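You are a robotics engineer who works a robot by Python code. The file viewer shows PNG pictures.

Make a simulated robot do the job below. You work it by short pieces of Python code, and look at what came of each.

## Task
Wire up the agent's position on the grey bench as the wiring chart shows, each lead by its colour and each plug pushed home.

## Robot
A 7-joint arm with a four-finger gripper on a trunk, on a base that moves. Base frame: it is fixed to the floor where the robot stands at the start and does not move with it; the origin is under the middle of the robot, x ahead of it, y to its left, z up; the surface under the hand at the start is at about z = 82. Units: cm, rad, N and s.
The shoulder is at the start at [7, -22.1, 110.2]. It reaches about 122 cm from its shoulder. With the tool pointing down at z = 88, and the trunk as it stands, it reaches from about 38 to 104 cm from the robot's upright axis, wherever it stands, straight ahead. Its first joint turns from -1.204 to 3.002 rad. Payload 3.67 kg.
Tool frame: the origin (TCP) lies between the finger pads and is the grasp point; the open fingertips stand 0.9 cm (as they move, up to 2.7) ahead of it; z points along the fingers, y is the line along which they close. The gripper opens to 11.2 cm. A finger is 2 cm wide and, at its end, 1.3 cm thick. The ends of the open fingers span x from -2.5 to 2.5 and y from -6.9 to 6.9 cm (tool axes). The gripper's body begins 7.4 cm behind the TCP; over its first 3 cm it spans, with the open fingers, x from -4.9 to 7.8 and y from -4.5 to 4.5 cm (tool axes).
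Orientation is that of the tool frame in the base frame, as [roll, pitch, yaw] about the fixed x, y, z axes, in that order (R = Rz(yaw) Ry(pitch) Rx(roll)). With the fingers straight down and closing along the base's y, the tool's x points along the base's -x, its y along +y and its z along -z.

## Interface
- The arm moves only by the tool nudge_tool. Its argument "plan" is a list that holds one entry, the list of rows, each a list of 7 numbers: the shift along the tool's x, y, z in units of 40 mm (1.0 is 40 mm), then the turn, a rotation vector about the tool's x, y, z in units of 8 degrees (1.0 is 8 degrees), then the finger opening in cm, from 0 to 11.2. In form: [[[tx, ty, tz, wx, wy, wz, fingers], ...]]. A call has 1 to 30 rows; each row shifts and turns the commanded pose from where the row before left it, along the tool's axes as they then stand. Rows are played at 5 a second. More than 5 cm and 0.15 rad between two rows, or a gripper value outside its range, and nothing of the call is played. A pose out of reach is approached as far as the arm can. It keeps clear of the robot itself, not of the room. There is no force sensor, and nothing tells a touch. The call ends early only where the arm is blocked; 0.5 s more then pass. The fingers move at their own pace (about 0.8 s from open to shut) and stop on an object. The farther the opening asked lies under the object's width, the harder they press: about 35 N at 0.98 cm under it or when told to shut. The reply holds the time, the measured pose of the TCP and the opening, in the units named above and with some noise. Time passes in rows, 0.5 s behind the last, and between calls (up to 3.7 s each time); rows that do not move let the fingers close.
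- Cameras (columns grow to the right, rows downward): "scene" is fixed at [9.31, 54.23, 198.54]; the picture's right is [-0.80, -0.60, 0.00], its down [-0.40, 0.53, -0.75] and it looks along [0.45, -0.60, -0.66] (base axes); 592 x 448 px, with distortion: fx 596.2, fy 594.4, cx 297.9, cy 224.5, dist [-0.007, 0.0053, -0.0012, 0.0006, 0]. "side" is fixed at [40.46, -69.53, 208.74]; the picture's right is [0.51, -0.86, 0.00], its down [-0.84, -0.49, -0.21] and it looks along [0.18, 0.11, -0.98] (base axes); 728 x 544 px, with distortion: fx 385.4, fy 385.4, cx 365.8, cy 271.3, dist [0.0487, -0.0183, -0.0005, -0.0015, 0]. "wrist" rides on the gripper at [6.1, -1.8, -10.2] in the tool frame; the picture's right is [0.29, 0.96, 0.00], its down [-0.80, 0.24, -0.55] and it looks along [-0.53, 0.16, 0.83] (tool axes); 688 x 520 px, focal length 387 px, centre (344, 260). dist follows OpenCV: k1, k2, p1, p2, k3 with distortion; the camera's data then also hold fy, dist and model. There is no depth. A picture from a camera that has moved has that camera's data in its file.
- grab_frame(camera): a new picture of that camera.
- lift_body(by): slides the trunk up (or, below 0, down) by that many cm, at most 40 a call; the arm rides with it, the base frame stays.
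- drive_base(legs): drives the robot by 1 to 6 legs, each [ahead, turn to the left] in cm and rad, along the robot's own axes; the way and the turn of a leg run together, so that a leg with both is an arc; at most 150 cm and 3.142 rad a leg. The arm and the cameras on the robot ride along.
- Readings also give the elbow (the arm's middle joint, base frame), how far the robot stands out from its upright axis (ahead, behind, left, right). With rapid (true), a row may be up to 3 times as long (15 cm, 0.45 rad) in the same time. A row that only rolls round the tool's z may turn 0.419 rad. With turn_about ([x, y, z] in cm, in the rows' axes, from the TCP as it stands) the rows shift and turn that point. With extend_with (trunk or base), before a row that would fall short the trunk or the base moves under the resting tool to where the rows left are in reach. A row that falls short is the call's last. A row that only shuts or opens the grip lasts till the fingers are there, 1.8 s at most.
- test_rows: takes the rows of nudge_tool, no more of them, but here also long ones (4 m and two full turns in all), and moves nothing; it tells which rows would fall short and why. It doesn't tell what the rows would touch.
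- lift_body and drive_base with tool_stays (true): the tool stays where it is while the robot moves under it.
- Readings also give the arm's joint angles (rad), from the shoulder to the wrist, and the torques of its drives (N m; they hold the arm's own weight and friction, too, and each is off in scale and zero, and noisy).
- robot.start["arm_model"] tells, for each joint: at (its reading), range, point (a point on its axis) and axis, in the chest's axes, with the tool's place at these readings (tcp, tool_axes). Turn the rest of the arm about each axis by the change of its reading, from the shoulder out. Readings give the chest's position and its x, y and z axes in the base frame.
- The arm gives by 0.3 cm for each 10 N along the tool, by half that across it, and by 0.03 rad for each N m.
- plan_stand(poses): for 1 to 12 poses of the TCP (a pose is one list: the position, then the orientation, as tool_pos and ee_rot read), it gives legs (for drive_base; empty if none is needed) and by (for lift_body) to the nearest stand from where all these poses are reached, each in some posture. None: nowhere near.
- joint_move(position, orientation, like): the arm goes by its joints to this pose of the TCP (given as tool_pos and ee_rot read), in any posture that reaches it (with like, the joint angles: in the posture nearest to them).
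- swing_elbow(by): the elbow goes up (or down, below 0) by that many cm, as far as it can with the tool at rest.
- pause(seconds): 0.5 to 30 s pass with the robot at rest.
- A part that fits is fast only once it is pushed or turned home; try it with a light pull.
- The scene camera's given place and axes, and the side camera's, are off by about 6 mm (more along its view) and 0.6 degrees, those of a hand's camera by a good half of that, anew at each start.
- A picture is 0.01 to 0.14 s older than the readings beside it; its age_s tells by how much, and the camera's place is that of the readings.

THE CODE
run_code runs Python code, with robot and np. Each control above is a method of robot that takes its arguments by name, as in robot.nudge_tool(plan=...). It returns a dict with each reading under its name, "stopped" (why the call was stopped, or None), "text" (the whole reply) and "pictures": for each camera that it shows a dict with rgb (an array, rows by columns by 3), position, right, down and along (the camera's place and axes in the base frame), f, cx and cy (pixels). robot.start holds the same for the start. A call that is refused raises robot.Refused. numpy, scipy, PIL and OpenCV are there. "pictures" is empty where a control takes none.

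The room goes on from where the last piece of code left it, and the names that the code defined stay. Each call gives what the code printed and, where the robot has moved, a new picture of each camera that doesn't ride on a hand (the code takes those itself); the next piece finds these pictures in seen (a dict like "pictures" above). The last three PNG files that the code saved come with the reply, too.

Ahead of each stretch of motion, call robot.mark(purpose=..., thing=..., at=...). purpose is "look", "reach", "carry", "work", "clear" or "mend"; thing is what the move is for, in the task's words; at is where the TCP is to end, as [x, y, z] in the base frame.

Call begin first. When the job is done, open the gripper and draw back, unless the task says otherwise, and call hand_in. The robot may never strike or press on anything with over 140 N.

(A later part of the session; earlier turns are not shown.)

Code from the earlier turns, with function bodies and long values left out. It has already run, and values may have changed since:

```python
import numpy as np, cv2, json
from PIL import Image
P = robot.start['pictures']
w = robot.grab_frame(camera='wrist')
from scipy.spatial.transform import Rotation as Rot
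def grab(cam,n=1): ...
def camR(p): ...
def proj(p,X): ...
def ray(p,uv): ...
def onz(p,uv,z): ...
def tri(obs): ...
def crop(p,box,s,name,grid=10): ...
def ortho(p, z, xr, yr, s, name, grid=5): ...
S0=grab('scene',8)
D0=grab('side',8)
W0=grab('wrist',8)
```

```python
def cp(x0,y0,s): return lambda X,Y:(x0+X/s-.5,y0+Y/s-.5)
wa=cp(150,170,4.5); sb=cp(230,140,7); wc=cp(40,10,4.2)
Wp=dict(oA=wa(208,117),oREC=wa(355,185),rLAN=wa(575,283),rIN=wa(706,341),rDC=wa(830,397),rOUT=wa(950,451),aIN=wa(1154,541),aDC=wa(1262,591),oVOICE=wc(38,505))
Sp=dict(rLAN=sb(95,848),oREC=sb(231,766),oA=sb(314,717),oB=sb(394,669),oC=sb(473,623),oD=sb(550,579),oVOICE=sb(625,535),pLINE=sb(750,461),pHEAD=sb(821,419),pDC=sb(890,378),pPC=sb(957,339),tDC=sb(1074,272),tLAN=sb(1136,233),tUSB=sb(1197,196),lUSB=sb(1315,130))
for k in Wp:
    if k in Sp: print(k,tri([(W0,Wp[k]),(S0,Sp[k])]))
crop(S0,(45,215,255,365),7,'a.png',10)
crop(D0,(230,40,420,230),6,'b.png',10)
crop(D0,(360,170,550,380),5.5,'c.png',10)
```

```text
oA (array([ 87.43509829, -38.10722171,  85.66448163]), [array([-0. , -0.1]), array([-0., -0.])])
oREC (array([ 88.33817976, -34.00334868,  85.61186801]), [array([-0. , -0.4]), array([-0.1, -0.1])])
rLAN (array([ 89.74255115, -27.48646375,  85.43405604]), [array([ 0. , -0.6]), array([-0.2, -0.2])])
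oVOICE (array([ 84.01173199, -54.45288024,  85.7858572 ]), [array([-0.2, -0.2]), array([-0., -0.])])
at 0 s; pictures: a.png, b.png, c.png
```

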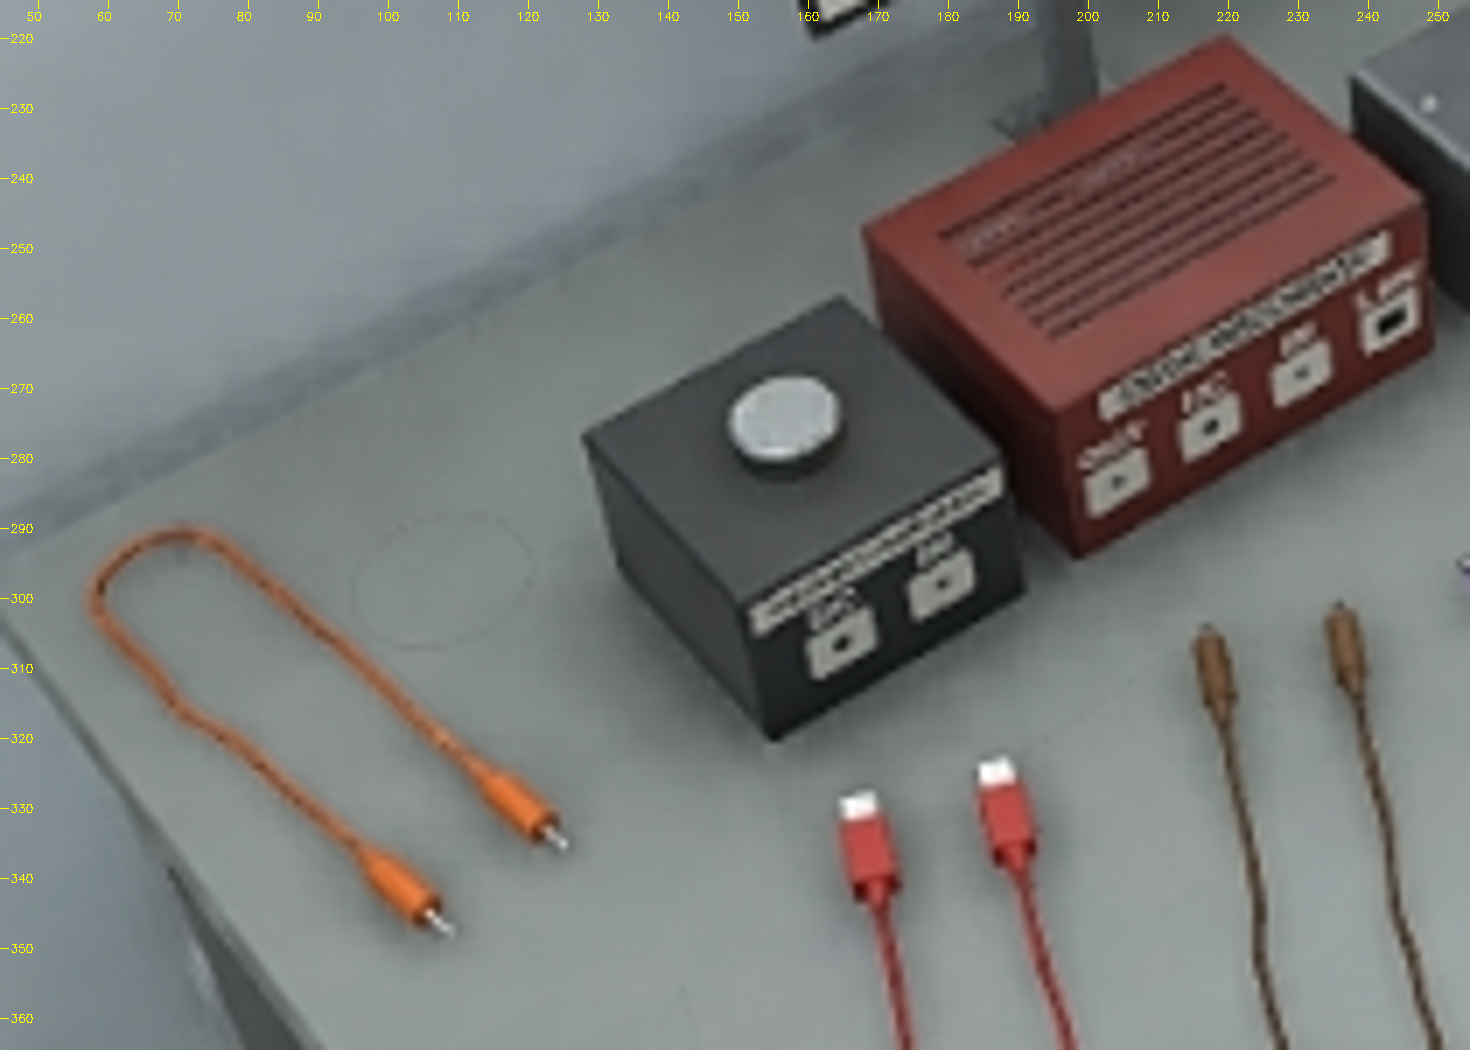

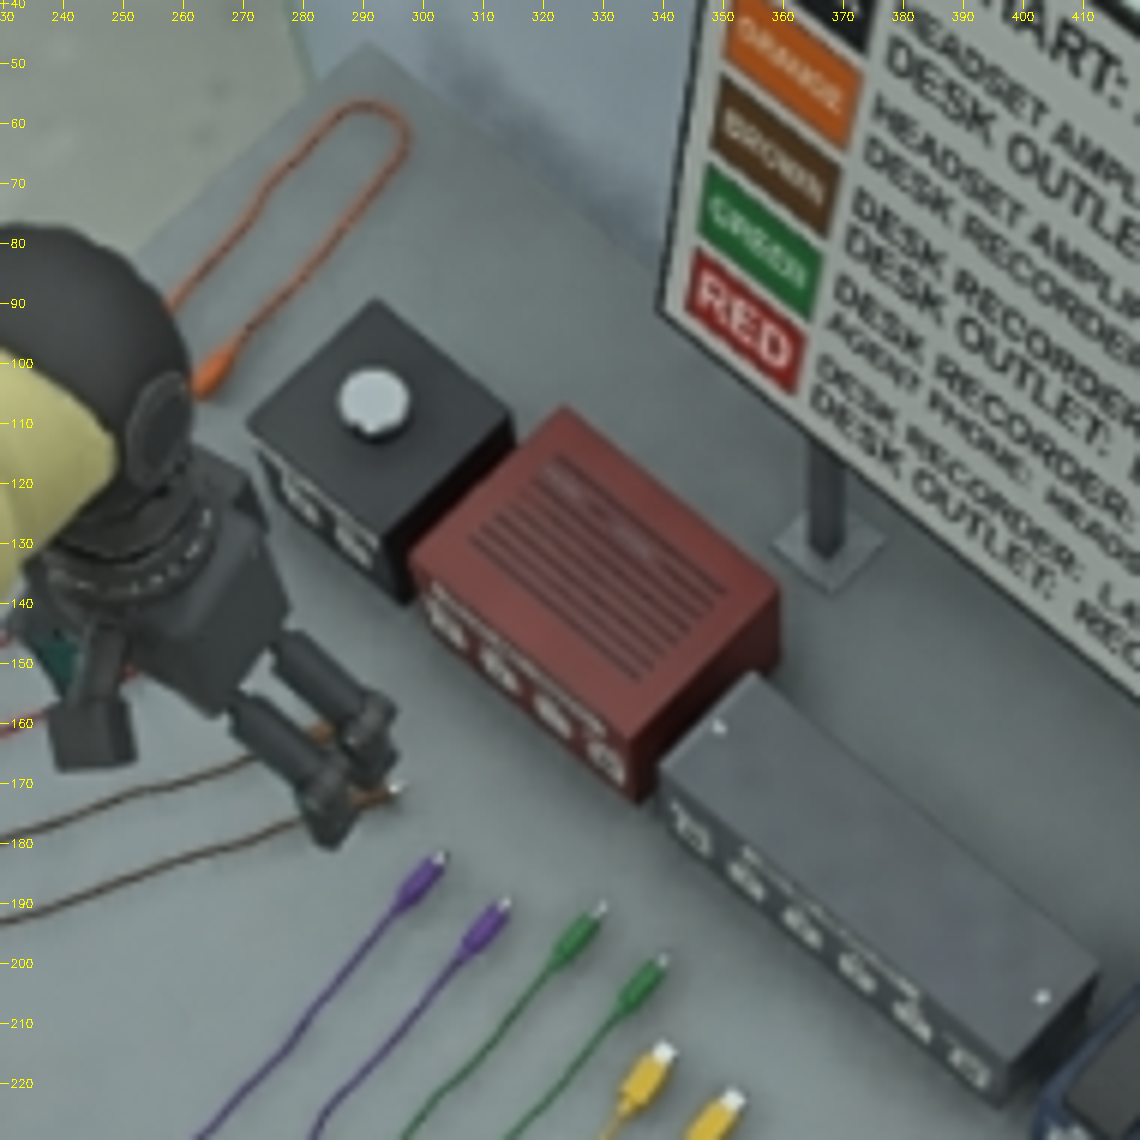

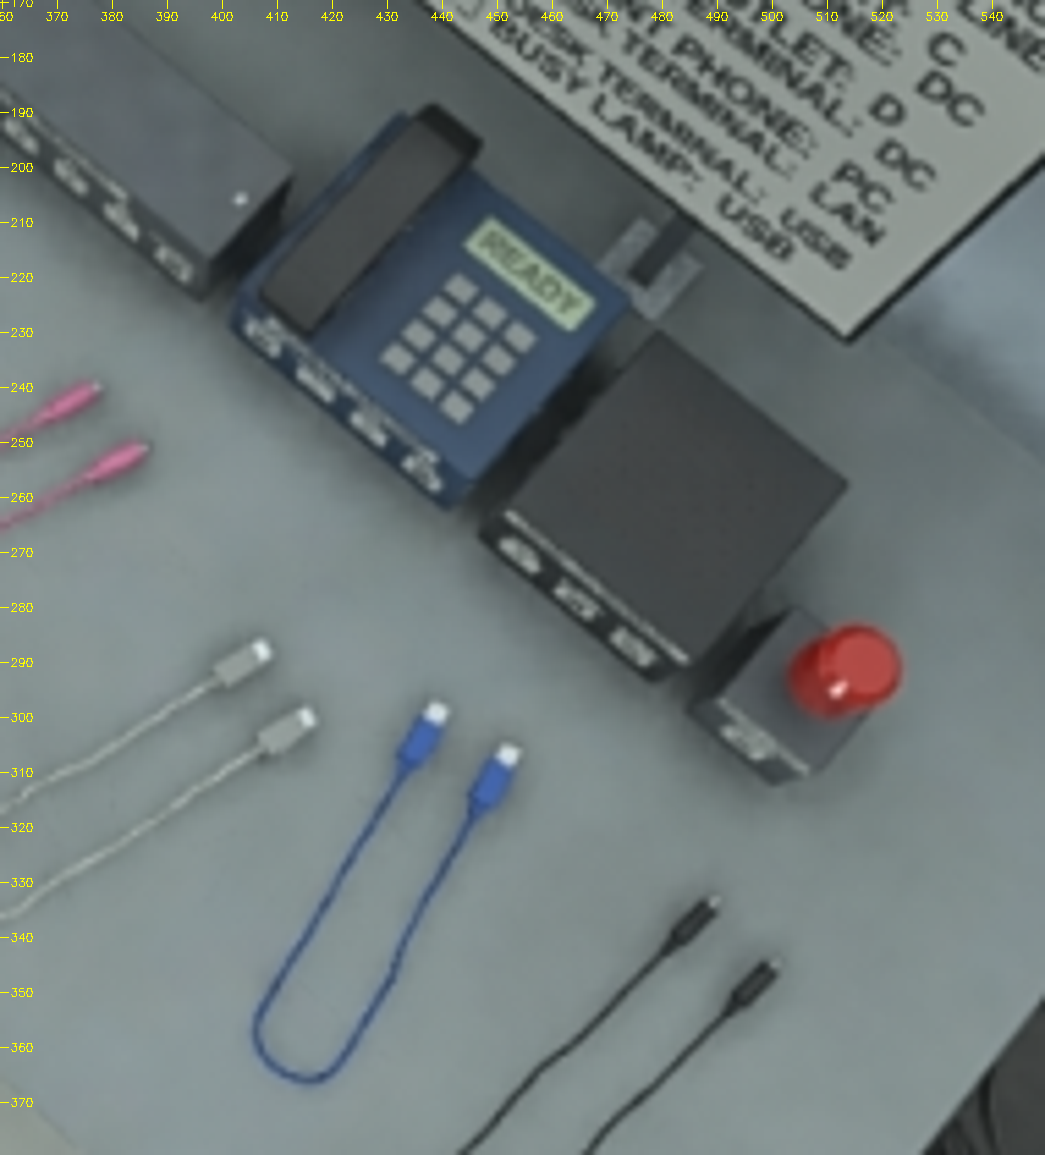

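```python
from scipy.optimize import least_squares
sa=cp(45,215,7); db=cp(230,40,6); dc=cp(360,170,5.5)
Sp.update(rOUT=sa(1117,482),rDC=sa(1210,427),rIN=sa(1301,373),aDC=sa(842,643),aIN=sa(942,583),
  aTFL=sa(745,607),aTBL=sa(582,436),aTBR=sa(838,295),aBFR=sa(1026,593),knob=sa(785,417),rTFL=sa(1055,410),rTBL=sa(862,229),rTBR=sa(1223,34),rTFR=sa(1424,200),rBFR=sa(1435,349),scL=sa(1429,103),scR=sb(587,377),
  key1=sb(835,266),key2=sb(905,224),key3=sb(743,206),key4=sb(812,167),tTBL=sb(822,62),lBFL=sb(1258,203),lBFR=sb(1353,153),tBFL=sb(1026,347),pBFL=sb(703,537),
  blue1=sb(1273,392),blue2=sb(1327,341),yel1=sb(537,864),yel2=sb(621,800))
Dp=dict(aTFL=db(247,421),aTBL=db(375,298),aTBR=db(512,414),knob=db(374,402),aBFR=db(403,604),rTFL=db(409,560),rTBL=db(564,405),rTBR=db(780,588),rTFR=db(628,737),rBFR=db(638,803),scL=db(719,727),scR=db(1042,997),
  rLAN=db(606,767),oREC=db(690,835),oA=db(746,884),oB=db(801,931),oC=db(856,977),oD=db(912,1025),oVOICE=db(968,1072),
  pLINE=dc(262,342),pHEAD=dc(314,387),pDC=dc(367,432),pPC=dc(420,477),tDC=dc(518,557),tLAN=dc(575,603),tUSB=dc(632,650),lUSB=dc(745,744),
  key1=dc(398,358),key2=dc(457,406),key3=dc(460,290),key4=dc(519,338),lBFR=dc(775,785),lBFL=dc(688,709),tBFL=dc(479,536),pBFL=dc(231,325),
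  blue1=dc(436,712),blue2=dc(508,754),yel1=db(664,1051),yel2=db(733,1099))
Wp.update(scL=wa(304,411),rTFL=wa(1016,580),rTFR=wa(478,347),rTBR=wa(322,665),rBFR=wa(521,211),aBFR=wa(1058,455),aTFL=wa(1366,718),yel1=wc(694,398),yel2=wc(510,322))
def adj(p,d):
    q=dict(p); Rm=Rot.from_rotvec(d[3:]).as_matrix()
    q['position']=p['position']+d[:3]
    for k in('right','down','along'): q[k]=Rm@p[k]
    return q
names=[k for k in Sp if k in Dp or k in Wp]
socks=['aDC','aIN','rOUT','rDC','rIN','rLAN','oREC','oA','oB','oC','oD','oVOICE','pLINE','pHEAD','pDC','pPC','tDC','tLAN','tUSB','lUSB']
bots=[k for k in names if k[1:3]=='BF']
X0=np.array([tri([(c,o[k]) for c,o in((S0,Sp),(D0,Dp),(W0,Wp)) if k in o])[0] for k in names])
def res(x):
    cs=[adj(c,x[6*i:6*i+6]) for i,c in enumerate((S0,D0,W0))]; X=x[20:].reshape(-1,3); r=[]
    for c,o in zip(cs,(Sp,Dp,Wp)):
        idx=[i for i,k in enumerate(names) if k in o]
        r.append(((proj(c,X[idx])-np.array([o[names[i]] for i in idx]))/.4).ravel())
    r.append(x[:18]/np.array([.4]*3+[.006]*3+[.4]*3+[.006]*3+[.2]*3+[.0035]*3))
    r.append(np.array([(X[names.index(k),2]-x[18])/.1 for k in socks]))
    r.append(np.array([(X[names.index(k),2]-x[19])/.1 for k in bots]))
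    return np.concatenate(r)
sol=least_squares(res,np.r_[np.zeros(18),85.5,82,X0.ravel()],loss='soft_l1')
x=sol.x; print(np.round(x[:18].reshape(3,6),4),x[18:20],np.std(sol.fun))
PT={k:v for k,v in zip(names,x[20:].reshape(-1,3))}
for k in PT: print(k,np.round(PT[k],2))
dS,dD,dW=x[:18].reshape(3,6)
for g in 'aropt':
    q=np.array([PT[k] for k in socks if k[0]==g]); d=q[0]-q[-1]; print(g,np.degrees(np.arctan2(-d[0],d[1])),np.linalg.norm(d)/(len(q)-1))
```

```text
[[ 0.1032  0.0219 -0.0666  0.0022 -0.0012 -0.0017]
 [ 0.0152 -0.0257  0.0947 -0.0045 -0.0035 -0.0017]
 [-0.0291  0.0009 -0.0066  0.0008  0.0011  0.0019]] [85.2754304  82.24918554] 0.41822665700901623
rLAN [ 89.81 -27.39  85.26]
oREC [ 88.48 -33.95  85.3 ]
oA [ 87.59 -38.11  85.28]
oB [ 86.76 -42.26  85.28]
oC [ 85.91 -46.38  85.28]
oD [ 85.04 -50.51  85.26]
oVOICE [ 84.22 -54.66  85.27]
pLINE [ 82.77 -61.74  85.27]
pHEAD [ 81.88 -65.86  85.28]
pDC [ 81.03 -70.    85.29]
pPC [ 80.17 -74.09  85.29]
tDC [ 78.68 -81.45  85.28]
tLAN [ 77.93 -85.66  85.28]
tUSB [ 77.12 -89.83  85.28]
lUSB [ 75.44 -97.98  85.24]
rOUT [ 92.37 -15.02  85.26]
rDC [ 91.52 -19.15  85.26]
rIN [ 90.66 -23.26  85.28]
aDC [94.74 -3.43 85.28]
aIN [93.87 -7.6  85.26]
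aTFL [95.51 -0.4  89.54]
aTBL [106.07  -2.38  89.64]
aTBR [103.97 -12.97  89.61]
aBFR [ 93.45 -10.75  82.26]
knob [99.72 -6.63 91.05]
rTFL [ 92.8  -13.08  90.38]
rTBL [105.43 -15.61  90.25]
rTBR [102.   -31.96  90.33]
rTFR [ 89.45 -29.35  90.38]
rBFR [ 89.63 -29.52  82.26]
scL [ 92.65 -33.48  90.63]
scR [ 87.89 -56.71  90.64]
key1 [ 83.99 -69.43  90.51]
key2 [ 83.17 -73.75  90.55]
key3 [ 89.51 -70.58  90.59]
key4 [ 88.73 -74.92  90.5 ]
lBFL [ 76.43 -94.87  82.26]
lBFR [  74.9  -101.33   82.23]
tBFL [ 79.5  -79.07  82.23]
pBFL [ 83.6  -59.4   82.25]
blue1 [ 68.47 -81.82  83.05]
blue2 [ 68.43 -86.72  82.88]
yel1 [ 77.09 -38.73  82.9 ]
yel2 [ 76.57 -43.61  82.88]
a -11.787181626913783 4.252663404196621
r -11.682235863796762 4.2128892822877715
o -11.624025119742718 4.227871853232617
p -11.898946892612024 4.206954351697246
t -10.540699348456574 4.262370574609558
at 0 s; pictures: none, as the robot has not moved
```

```python
for i in range(3):
    r=robot.grab_frame(camera='wrist'); p=r['pictures']['wrist']
    print([k for k in r], p['position'],p['right'],p['down'],p['along'],p['age_s'])
print(robot.test_rows(plan=[[[0,0,1,0,0,0,11.2]]]))
crop(W0,(450,210,650,460),5,'a.png',10)
crop(W0,(20,100,220,360),4.5,'b.png',10)
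crop(S0,(380,105,450,180),12,'c.png',10)
```

```text
['stopped', 'text', 'taken', 'pictures'] [ 63.23 -26.27 129.65] [-2.872e-01  9.579e-01 -9.000e-04] [0.7968 0.2395 0.5548] [ 0.5317  0.1586 -0.8319] 0.089
['stopped', 'text', 'taken', 'pictures'] [ 63.23 -26.27 129.65] [-2.872e-01  9.579e-01 -9.000e-04] [0.7968 0.2395 0.5548] [ 0.5317  0.1586 -0.8319] 0.089
['stopped', 'text', 'taken', 'pictures'] [ 63.23 -26.27 129.65] [-2.872e-01  9.579e-01 -9.000e-04] [0.7968 0.2395 0.5548] [ 0.5317  0.1586 -0.8319] 0.089
{'stopped': None, 'text': 'every row is in reach', 'every row is in reach': '', 'pictures': {}}
at 0 s; pictures: scene, side, a.png, b.png, c.png
```

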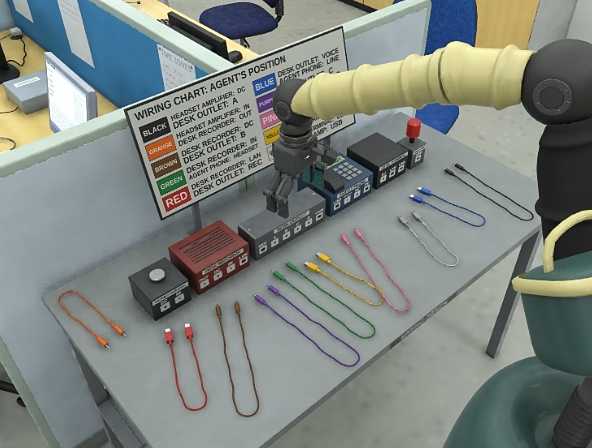

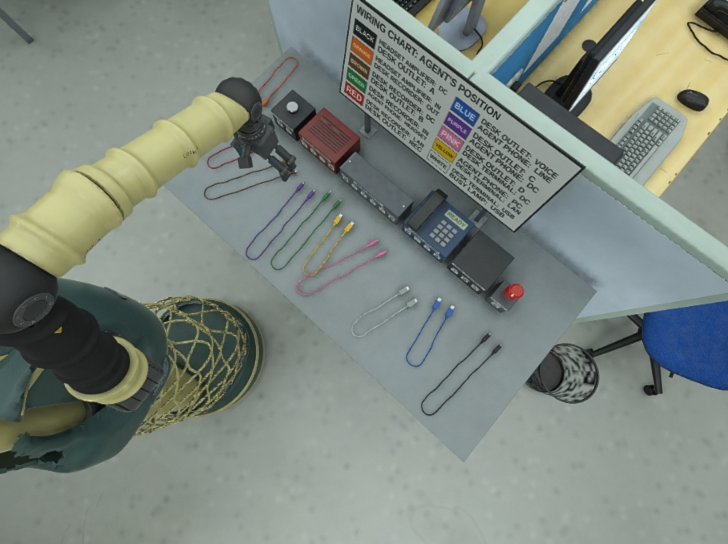

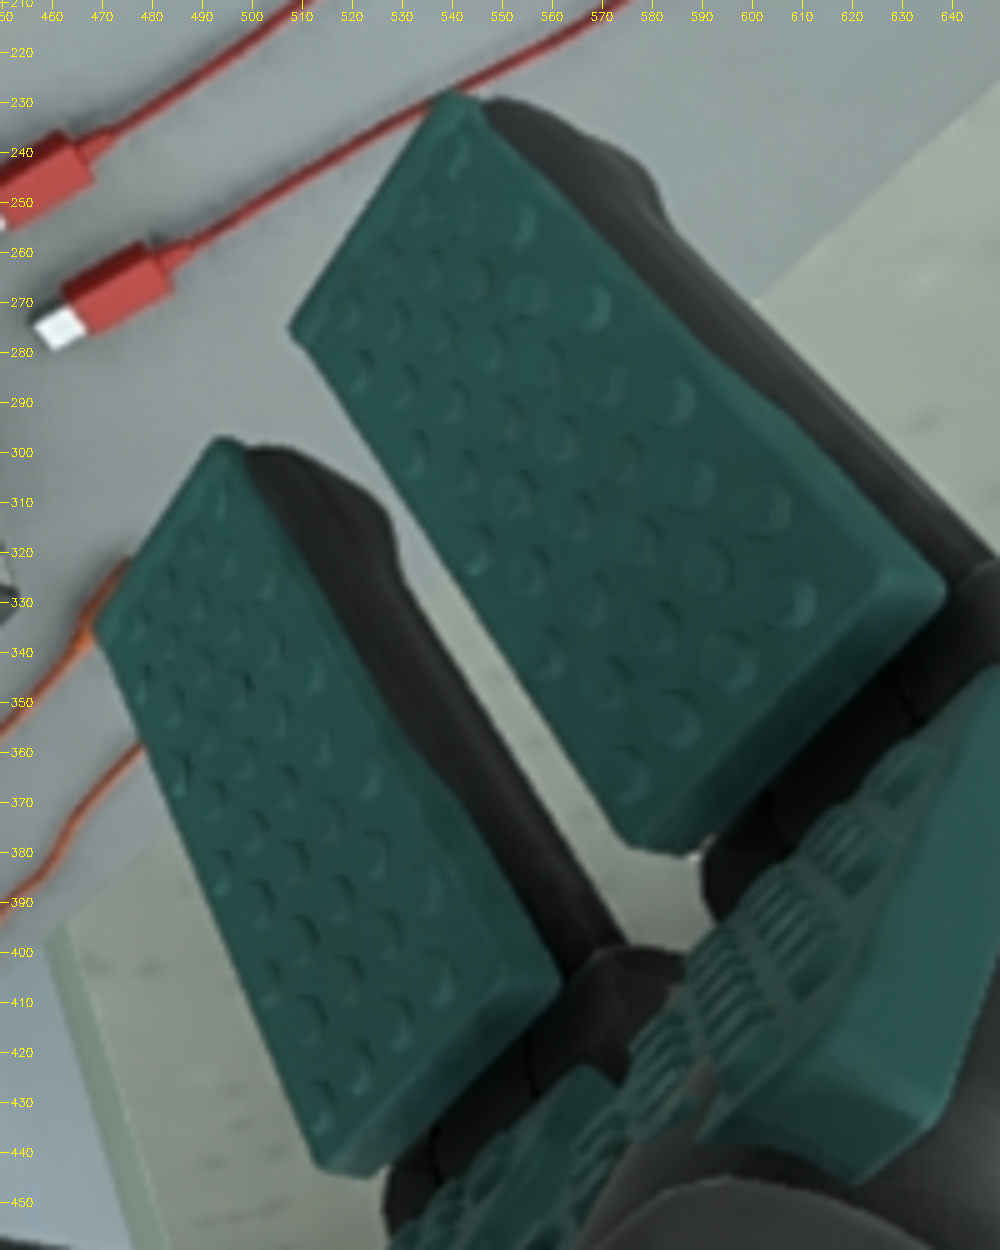

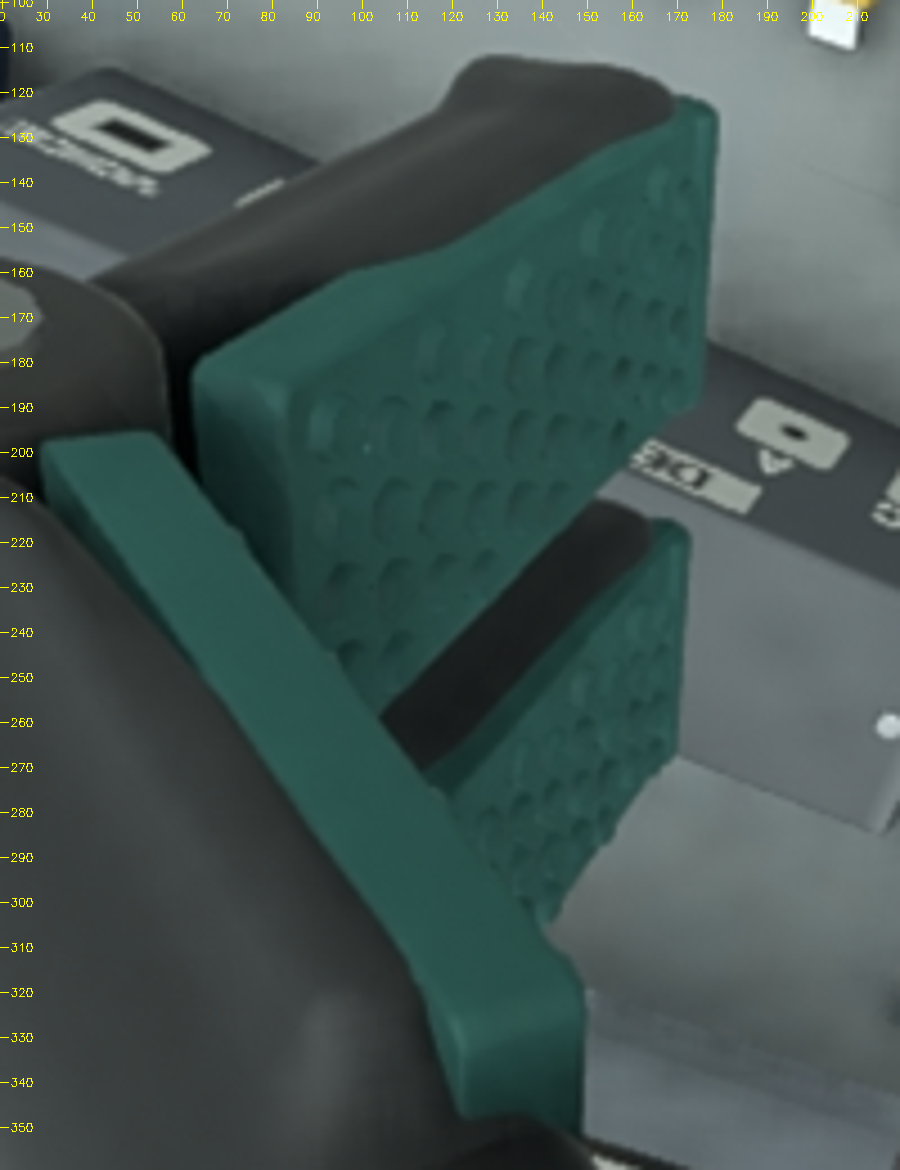

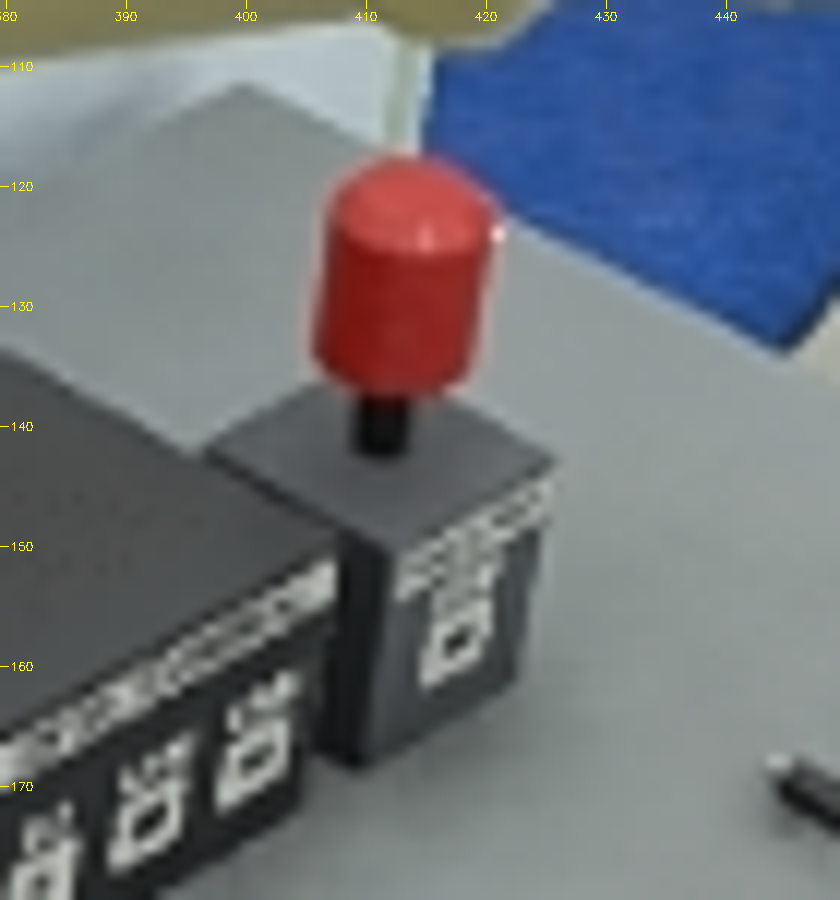

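```python
Sc,Dc=adj(S0,dS),adj(D0,dD)
# camera in tool frame, nominal
Rt0=Rot.from_euler('xyz',robot.start['ee_rot']).as_matrix(); t0=np.array(robot.start['tool_pos'])
print('cam in tool',Rt0.T@(W0['position']-t0), np.round(camR(W0)@Rt0,4))
CT=dict(position=np.array([6.1,-1.8,-10.2]),f=386.7,cx=344.,cy=260.)
for k,v in zip(('right','down','along'),camR(W0)@Rt0): CT[k]=v
fa=cp(450,210,5); fb=cp(20,100,4.5)
def ony(p,uv,y):
    d=ray(p,uv); return p['position']+d*(y-p['position'][1])/d[1]
for nm,uv,y in [('R near rear',fa(445,92),5.585),('R near front',fa(289,328),5.585),('R far rear',fa(217,437),5.585),('R far front',fa(93,630),5.585),
                ('L near rear',fb(718,110),-5.585),('L near front',fb(700,405),-5.585),('L far rear',fb(690,533),-5.585),('L far front',fb(677,758),-5.585)]:
    print(nm,np.round(ony(CT,uv,y),2))
sl=cp(380,105,12)
TH=np.radians(-11.62); N=np.array([np.cos(TH),np.sin(TH),0]); T=np.array([np.sin(TH),-np.cos(TH),0]); 
def sd(X): X=np.asarray(X); return np.round([X@T,93.5-X@N,X[2]-82.25],2)
X,r=tri([(Sc,sl(412,205)),(Dc,dc(862,665))]); print('lamp top',sd(X),r)
X,r=tri([(Sc,sb(742,342)),(Dc,dc(259,291))]); print('handset FL',sd(X),r)
X,r=tri([(Sc,sb(800,312)),(Dc,dc(310,335))]); print('handset FR',sd(X),r)
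for k in socks: print(k,sd(PT[k]))
X,r=tri([(Sc,(160.5,219.5)),(Dc,db(657,310))]); print('chart BL',sd(X),r)
X,r=tri([(Sc,(342.5,25.5)),(Dc,(585,166.5))]); print('chart TR',sd(X),r)
def rpy(yaw): return [np.pi,0,np.pi+yaw]
poses=[[102,12,85]+rpy(np.radians(-175)),[102,7,85]+rpy(np.radians(-175)),[62,-105,85]+rpy(-.35),[72,-97,88]+rpy(TH),[91,-3,88]+rpy(TH)]
print(robot.plan_stand(poses=poses)['text'])
```

```text
cam in tool [  6.11142118  -1.99031896 -10.23507506] [[ 0.2866  0.9581  0.0018]
 [-0.7964  0.2394 -0.5555]
 [-0.5326  0.1578  0.8315]]
R near rear [2.26 5.58 0.27]
R near front [0.38 5.58 0.27]
R far rear [-0.6   5.58  0.27]
R far front [-2.5   5.58  0.24]
L near rear [ 1.87 -5.58  1.39]
L near front [-0.27 -5.58  1.39]
L far rear [-1.32 -5.59  1.34]
L far front [-3.46 -5.58  1.35]
lamp top [80.76 -3.66 15.17] [array([ 0., -0.]), array([-0., -0.])]
handset FL [42.66  0.17 10.18] [array([-0.1, -0.1]), array([-0. ,  0.1])]
handset FR [46.45 -0.08  9.59] [array([0.2, 0.1]), array([ 0.1, -0.2])]
aDC [-1.572e+01  1.000e-02  3.030e+00]
aIN [-11.47   0.02   3.01]
rOUT [-3.9  -0.    3.01]
rDC [ 0.32 -0.    3.01]
rIN [4.52 0.02 3.03]
rLAN [8.74 0.01 3.01]
oREC [15.43 -0.    3.05]
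oA [19.69  0.03  3.03]
oB [2.392e+01 1.000e-02 3.030e+00]
oC [2.812e+01 1.000e-02 3.030e+00]
oD [3.235e+01 3.000e-02 3.010e+00]
oVOICE [36.57 -0.    3.02]
pLINE [ 4.38e+01 -1.00e-02  3.02e+00]
pHEAD [4.802e+01 3.000e-02 3.030e+00]
pDC [5.224e+01 3.000e-02 3.040e+00]
pPC [5.642e+01 5.000e-02 3.040e+00]
tDC [6.394e+01 2.000e-02 3.030e+00]
tLAN [68.21 -0.08  3.03]
tUSB [72.46 -0.14  3.03]
lUSB [80.78 -0.13  2.99]
chart BL [ -3.67 -18.74  12.52] [array([0.1, 0.1]), array([ 0. , -0.1])]
chart TR [ 69.65 -26.75  42.69] [array([-0.5, -0.5]), array([-0.4,  0.9])]
legs: [[0.0, -0.244], [30.92, 0.0], [0.0, 0.244]]
by: 0.0
at 0 s; pictures: scene, side
```

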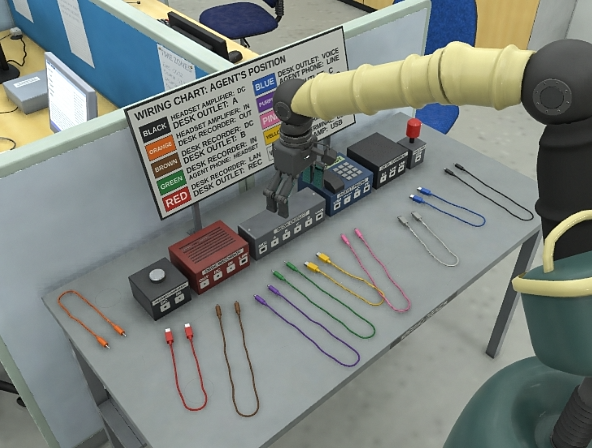

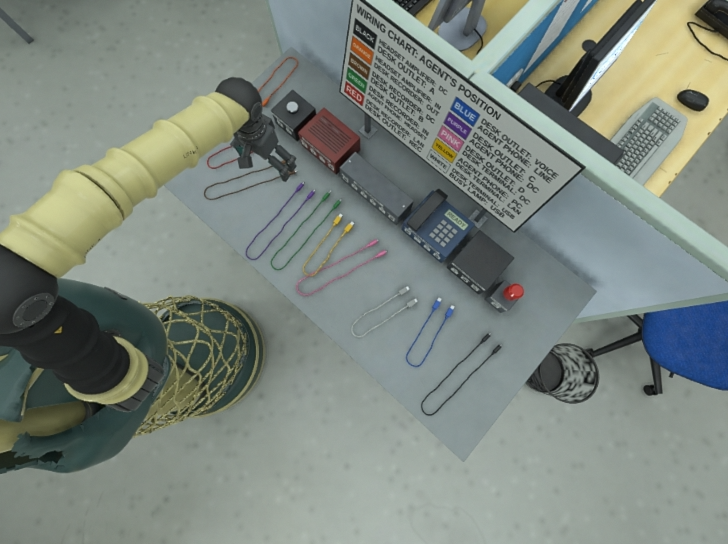

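```python
LOG=[]; VIEWS=[]
def Rof(r): return Rot.from_euler('xyz',r['ee_rot']).as_matrix()
def Rdown(yaw,tilt=0.): # tilt>0: fingers lean forward (towards tool -x)
    return Rot.from_euler('z',yaw).as_matrix()@np.diag([-1.,1,-1])@Rot.from_euler('y',-tilt).as_matrix()
robot.mark(purpose='reach',thing='pink lead plug',at=[82.3,-24.2,119.4])
r=robot.drive_base(legs=[[13,0]]); print(r['text']); last=r
W1=grab('wrist',6); print({a:b for a,b in W1.items() if a not in('rgb','f32')})
print('cam in tool',Rof(r).T@(W1['position']-np.array(r['tool_pos'])), np.round(camR(W1)@Rof(r),4))
Image.fromarray(W1['rgb']).resize((1376,1040),Image.LANCZOS).save('a.png')
```

```text
time: 1.8
tool_pos: [82.12, -24.11, 119.3]
ee_rot: [3.141, -0.001, -3.139]
gripper_width: 11.17
joint angles: [2.869, 0.063, 0.016, 1.751, -0.072, -1.121, 0.03]
joint torques: [29.31, -4.47, 1.8, -15.8, -0.1, 0.32, -0.09]
elbow: [37.39, -25.33, 159.08]
trunk travel left (down, up): [-55.0, 29.0]
robot x, y, heading: [13.17, 0.03, 0.008]
stands out: [74.3, 28.0, 30.0, 32.1]
chest position: [12.92, 0.04, 110.25]
chest axes: [[1.0, 0.0013, 0.0005], [-0.0013, 1.0, 0.0001], [-0.0005, -0.0001, 1.0]]
{'position': array([ 76.15, -26.15, 129.76]), 'right': array([-2.904e-01,  9.569e-01,  8.000e-04]), 'down': array([0.7964, 0.2413, 0.5546]), 'along': array([ 0.5305,  0.1617, -0.8321]), 'f': 386.7, 'cx': 344.0, 'cy': 260.0, 'age_s': 0.071}
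cam in tool [  5.98572595  -2.01831905 -10.4552175 ] [[ 2.879e-01  9.576e-01  1.000e-04]
 [-7.965e-01  2.396e-01 -5.553e-01]
 [-5.317e-01  1.598e-01  8.317e-01]]
at 2 s; pictures: scene, side, a.png
```

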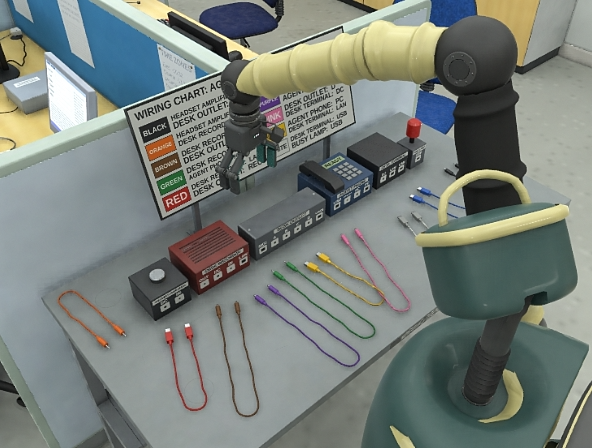

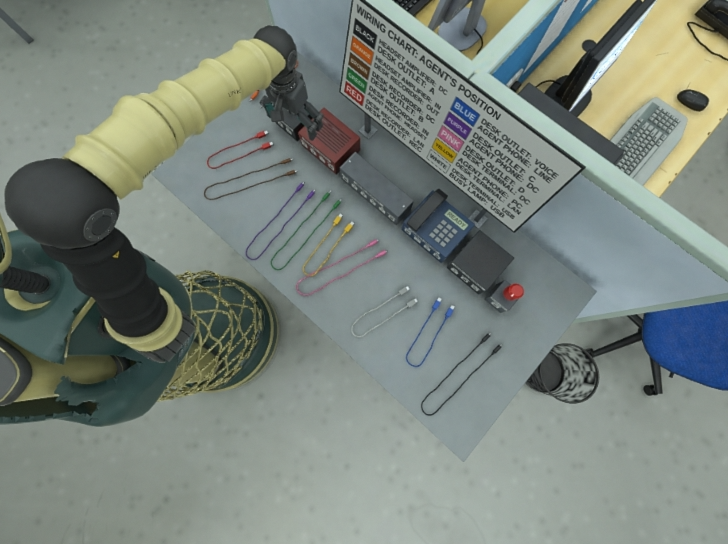

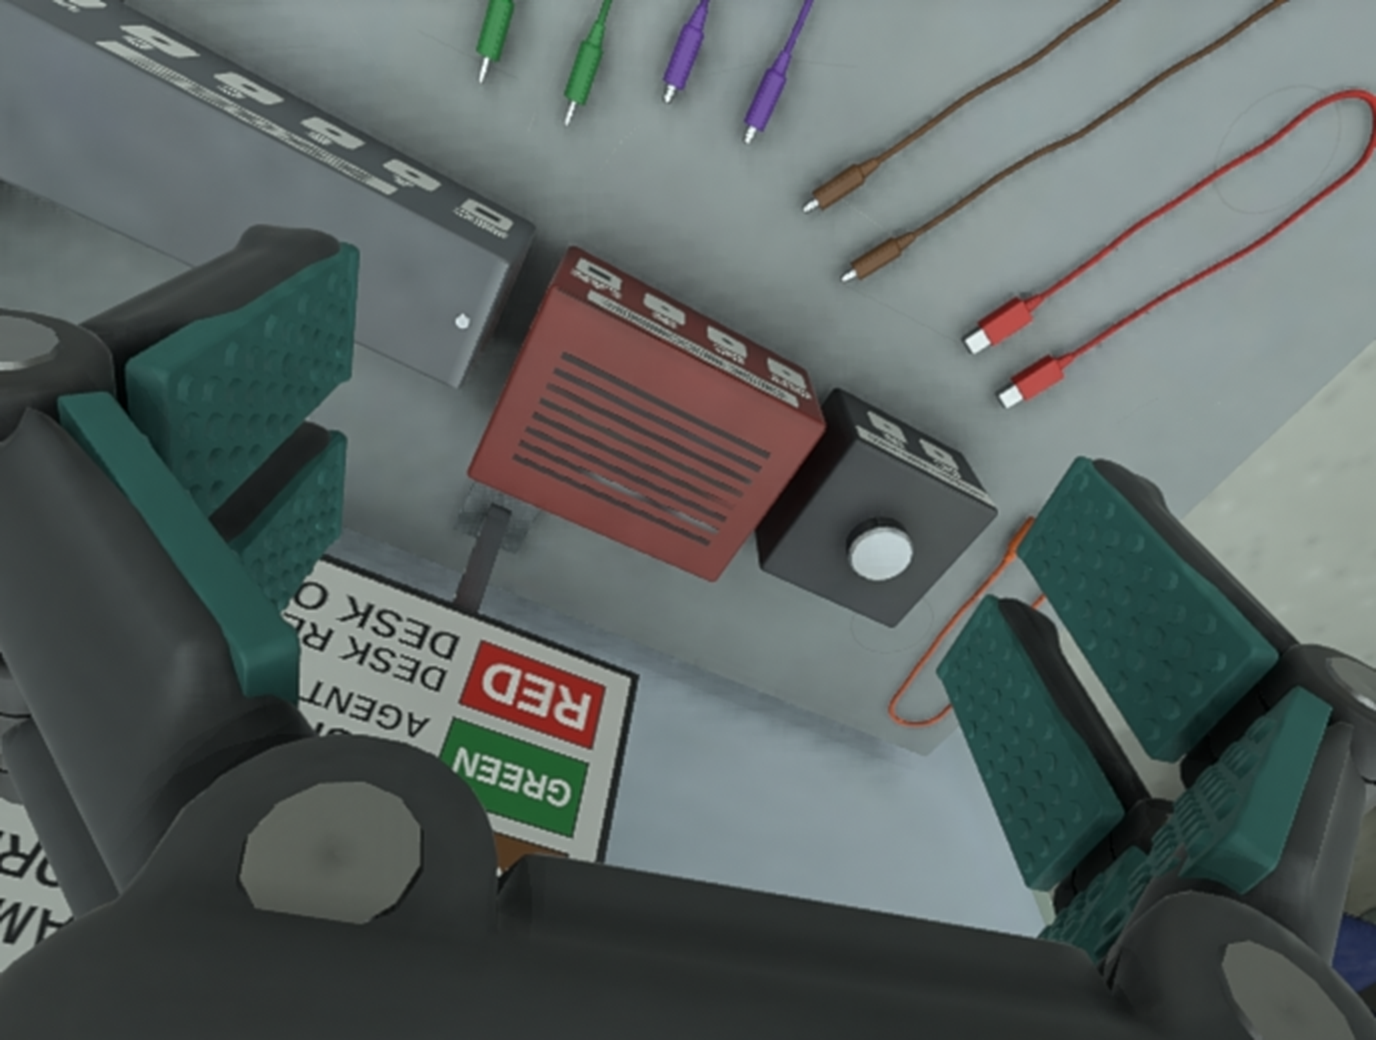

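```python
AM=robot.start['arm_model']
def fk(q):
    p=np.array(AM['tcp'],float); R=np.array(AM['tool_axes'],float).T
    for j in range(6,-1,-1):
        a=np.array(AM['axis'][j],float); a/=np.linalg.norm(a); o=np.array(AM['point'][j])
        Q=Rot.from_rotvec(a*(q[j]-AM['at'][j])).as_matrix(); p=o+Q@(p-o); R=Q@R
    return p,Rot.from_matrix(R).as_matrix()
ZB=82.25; DF=93.5
def B(s,d,h): return T*s+N*(DF-d)+np.array([0,0,ZB+h])
def toB(X): X=np.asarray(X); return np.stack([X@T,DF-X@N,X[...,2]-ZB],-1)
def bview(p,h,sr,dr,sc,name=None,grid=5):
    ss=np.arange(sr[0],sr[1],1/sc); ds=np.arange(dr[0],dr[1],1/sc)
    S_,D_=np.meshgrid(ss,ds)
    X=S_[...,None]*T+(DF-D_)[...,None]*N+np.array([0,0,ZB+h])
    uv=proj(p,X).astype(np.float32)
    uv[((X-p['position'])@p['along'])<1]=-9
    im=cv2.remap(p['rgb'],uv[...,0],uv[...,1],cv2.INTER_CUBIC)
    if grid:
        ov=im.copy()
        for v in np.arange(np.ceil(dr[0]/grid)*grid,dr[1],grid):
            r=int(round((v-dr[0])*sc)); cv2.line(ov,(0,r),(im.shape[1],r),(0,255,255),1)
            for I in(im,ov): cv2.putText(I,'%g'%v,(2,r-2),0,0.4,(255,255,0),1)
        for v in np.arange(np.ceil(sr[0]/grid)*grid,sr[1],grid):
            c=int(round((v-sr[0])*sc)); cv2.line(ov,(c,0),(c,im.shape[0]),(0,255,255),1)
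            for I in(im,ov): cv2.putText(I,'%g'%v,(c+2,12),0,0.4,(255,255,0),1)
        im=cv2.addWeighted(im,.82,ov,.18,0)
    if name: Image.fromarray(im).save(name)
    return im
D1=adj(grab('side',8),dD)
bview(D1,.55,(-40,30),(-8,42),20,'a.png'); bview(D1,.55,(25,100),(-8,42),20,'b.png')
print(last['joint angles'],fk(last['joint angles']))
```

```text
[2.869, 0.063, 0.016, 1.751, -0.072, -1.121, 0.03] (array([ 69.21485397, -24.24129019,   9.2219127 ]), array([[-9.99999197e-01, -1.02952794e-06, -1.26723888e-03],
       [-7.41591890e-07,  9.99999974e-01, -2.27215743e-04],
       [ 1.26723908e-03, -2.27214621e-04, -9.99999171e-01]]))
at 2 s; pictures: a.png, b.png
```

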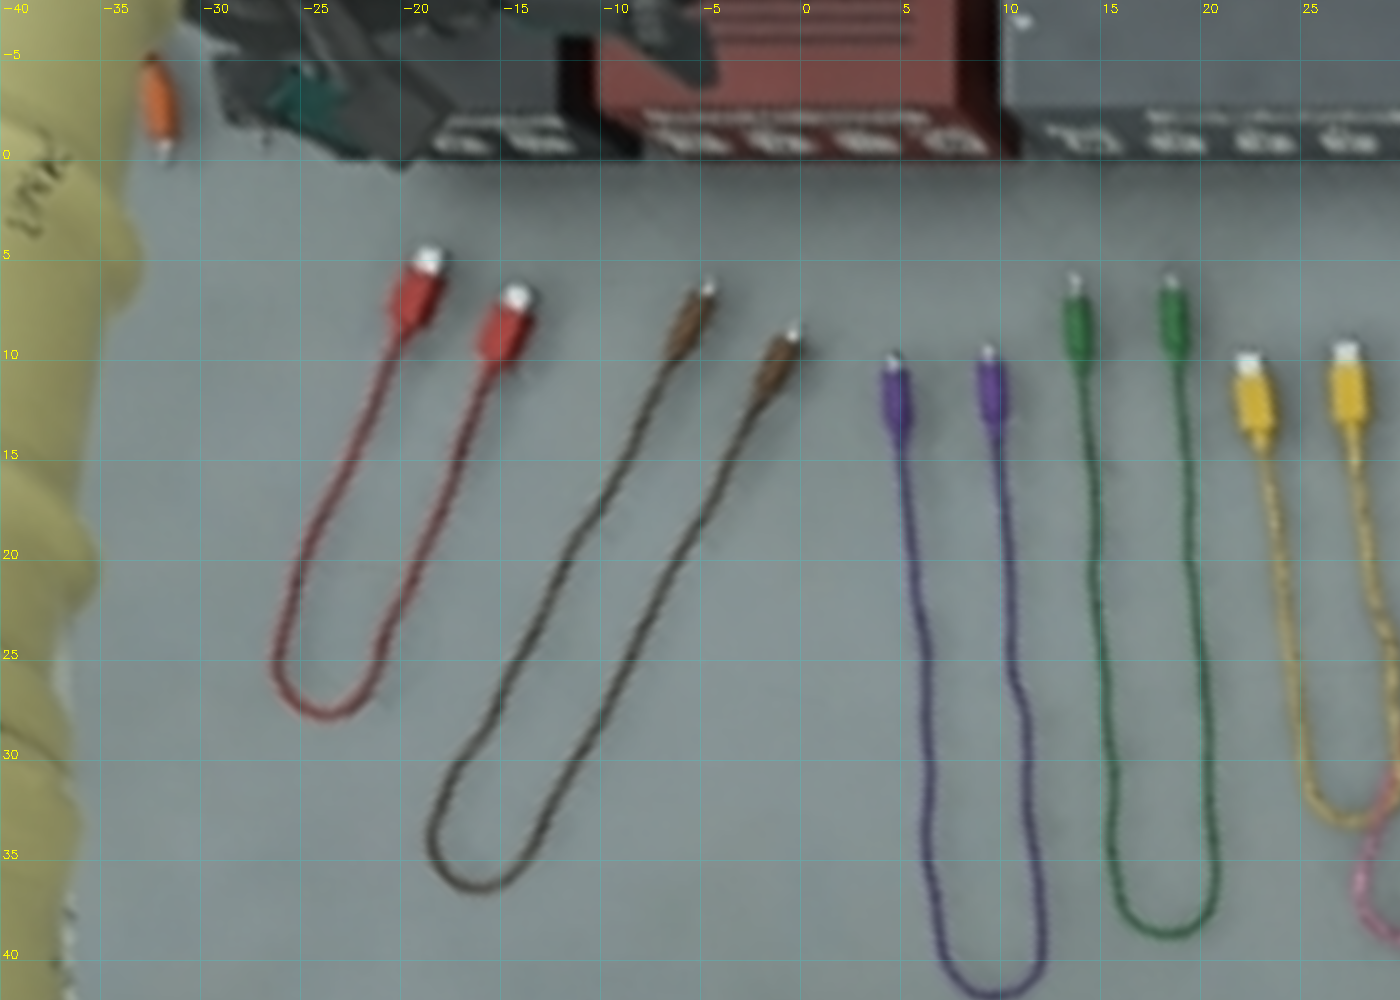

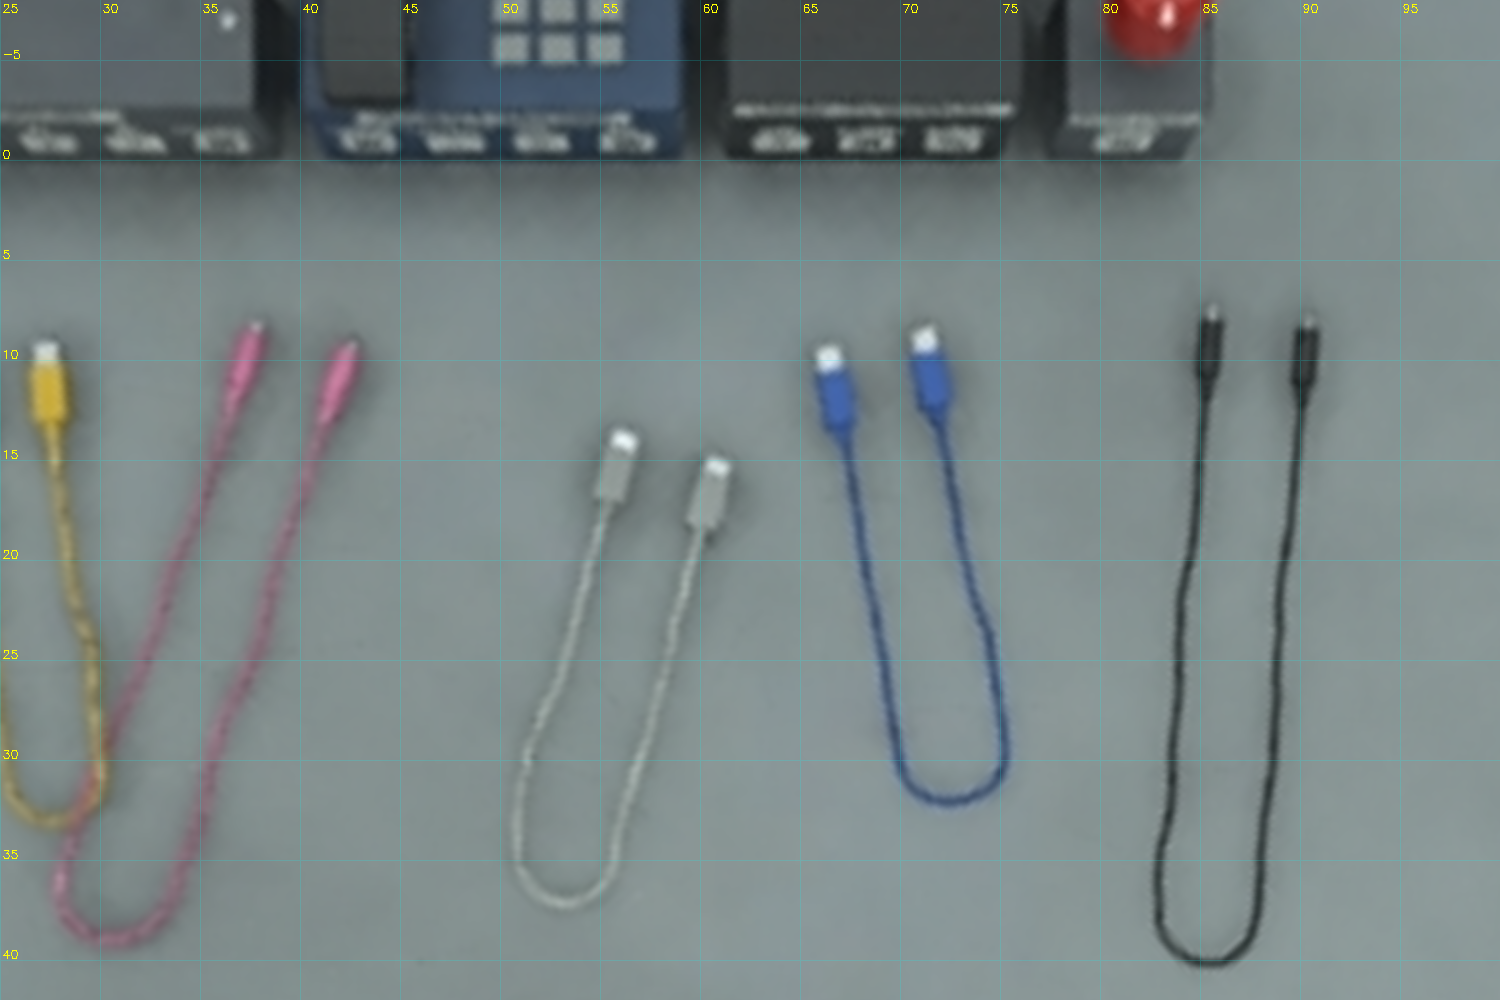

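```python
from scipy.interpolate import CubicSpline, PchipInterpolator
CH=np.array([12.93,0.03,110.26])
p_,R_=fk(last['joint angles'])
CMD=dict(p=p_+CH,R=np.diag([-1.,1,-1]),g=11.2)
def cur():
    f=-CMD['R'][:,0]; psi=np.degrees(np.arctan2(f[1],f[0])-TH)
    ref=CMD.get('psi',0.); psi=(psi-ref+180)%360-180+ref
    tilt=np.degrees(np.arcsin(np.clip(f[2],-1,1)))
    return np.r_[toB(CMD['p']),psi,tilt,CMD['g']]
def poseof(w): return B(*w[:3]),Rdown(TH+np.radians(w[3]),np.radians(w[4]))
def mkpath(wps,v=20.,acc=45.,rnd=4.,vend=None):
    """wps: list of (s,d,h,psi,tilt,grip); corners are rounded; returns sampled waypoints at 5 Hz"""
    Wp_=np.array([cur()]+[list(w) for w in wps],float)
    def L(a,b): return max(np.linalg.norm(b[:3]-a[:3]),abs(b[3]-a[3])*0.30,abs(b[4]-a[4])*.7,1e-6)
    pts=[Wp_[0]]
    rr=rnd if np.ndim(rnd) else [rnd]*len(Wp_)
    for i in range(1,len(Wp_)-1):
        a,b,c=Wp_[i-1:i+2]; la,lc=L(a,b),L(b,c)
        fa_=min(rr[i-1]/la,.5 if i>1 else .9); fc_=min(rr[i-1]/lc,.5 if i<len(Wp_)-2 else .9)
        A_=b+(a-b)*fa_; C_=b+(c-b)*fc_
        for t in np.linspace(0,1,15): pts.append((1-t)**2*A_+2*t*(1-t)*b+t*t*C_)
    pts.append(Wp_[-1]); pts=np.array(pts)
    sl_=np.r_[0,np.cumsum([L(a,b) for a,b in zip(pts[:-1],pts[1:])])]; Lt=sl_[-1]
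    u=np.linspace(0,Lt,2001); um=(u[1:]+u[:-1])/2
    sp=np.minimum(v,np.minimum(np.sqrt(2*acc*um),np.sqrt(2*acc*.7*(Lt-um))))
    tt=np.r_[0,np.cumsum(np.diff(u)/sp)]; n=max(1,int(np.ceil(tt[-1]/.2)))
    uu=np.interp(np.arange(1,n+1)/n*tt[-1],tt,u)
    return np.stack([np.interp(uu,sl_,pts[:,k]) for k in range(6)],1)
def torows(path):
    p,R=CMD['p'].copy(),CMD['R'].copy(); rows=[]
    for w in path:
        p2,R2=poseof(w)
        rows.append([float(x) for x in np.r_[R.T@(p2-p)/4,Rot.from_matrix(R.T@R2).as_rotvec()/np.radians(8),np.clip(w[5],0,11.2)]]); p,R=p2,R2
    return rows
def play(path,quiet=False):
    global last
    path=np.asarray(path,float); rows=torows(path)
    for row in rows:
        assert np.linalg.norm(row[:3])*4<5 and np.linalg.norm(row[3:6])*np.radians(8)<(.15 if np.linalg.norm(row[3:5])>1e-6 or np.linalg.norm(row[:3])>1e-6 else .419),row
    assert len(rows)<=30,len(rows)
    r=robot.nudge_tool(plan=[rows]); last=r
    CMD['p'],CMD['R']=poseof(path[-1]); CMD['g']=path[-1][5]; CMD['psi']=path[-1][3]
    LOG.append(dict(cmd=path[-1].copy(),p=CMD['p'].copy(),R=CMD['R'].copy(),r={k:v for k,v in r.items() if k!='pictures'}))
    if not quiet or r['stopped']: report()
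    return r
def report():
    r=last; pf,Rf=fk(r['joint angles'])
    print('t',r['time'],'stopped',r['stopped'],'cmd',np.round(cur(),2),'w',r['gripper_width'],'\n  read-cmd',np.round(toB(np.array(r['tool_pos']))-toB(CMD['p']),2),'fk-cmd',np.round(toB(pf+CH)-toB(CMD['p']),2),'rot',np.round(Rot.from_matrix(CMD['R'].T@Rf).as_rotvec(),4),'chest',r['chest position'],'tq',r['joint torques'])
    if r['stopped']: print(r['text'])
def go(*wps,**k): return play(mkpath(wps,**k))
def look(n=4,name='a.png',tag=''):
    p=grab('wrist',n); p['log']=len(LOG)-1; p['tag']=tag; p['q']=last['joint angles']; p['w']=last['gripper_width']; p['cmd']=(CMD['p'].copy(),CMD['R'].copy()); p['read']=(np.array(last['tool_pos']),Rof(last))
    del p['f32']; VIEWS.append(p)
    if name: Image.fromarray(p['rgb']).resize((1376,1040),Image.BICUBIC).save(name)
    return p
def mark(purpose,thing,w): robot.mark(purpose=purpose,thing=thing,at=[float(round(x,1)) for x in B(*w[:3])])
print(cur())
print(Rdown(0,.1))
tgt=(36.3,13.5,17,-11,0,8.0)
path=mkpath([tgt],v=16); print(np.round(path,1))
```

```text
[ 7.16947604  8.16207045 37.2319127  11.62       -0.         11.2       ]
[[-0.99500417  0.          0.09983342]
 [ 0.          1.          0.        ]
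 [-0.09983342  0.         -0.99500417]]
[[  7.9   8.3  36.7  11.1   0.   11.1]
 [  9.9   8.7  35.3   9.5   0.   10.9]
 [ 12.4   9.1  33.6   7.6   0.   10.6]
 [ 14.8   9.6  31.9   5.7   0.   10.4]
 [ 17.3  10.   30.2   3.8   0.   10.1]
 [ 19.8  10.5  28.5   1.8   0.    9.8]
 [ 22.2  10.9  26.8  -0.1   0.    9.5]
 [ 24.7  11.4  25.1  -2.    0.    9.3]
 [ 27.1  11.8  23.4  -3.9   0.    9. ]
 [ 29.6  12.3  21.6  -5.8   0.    8.7]
 [ 32.1  12.7  19.9  -7.7   0.    8.5]
 [ 34.4  13.1  18.3  -9.5   0.    8.2]
 [ 35.8  13.4  17.4 -10.6   0.    8.1]
 [ 36.3  13.5  17.  -11.    0.    8. ]]
at 2 s; pictures: none, as the robot has not moved
```

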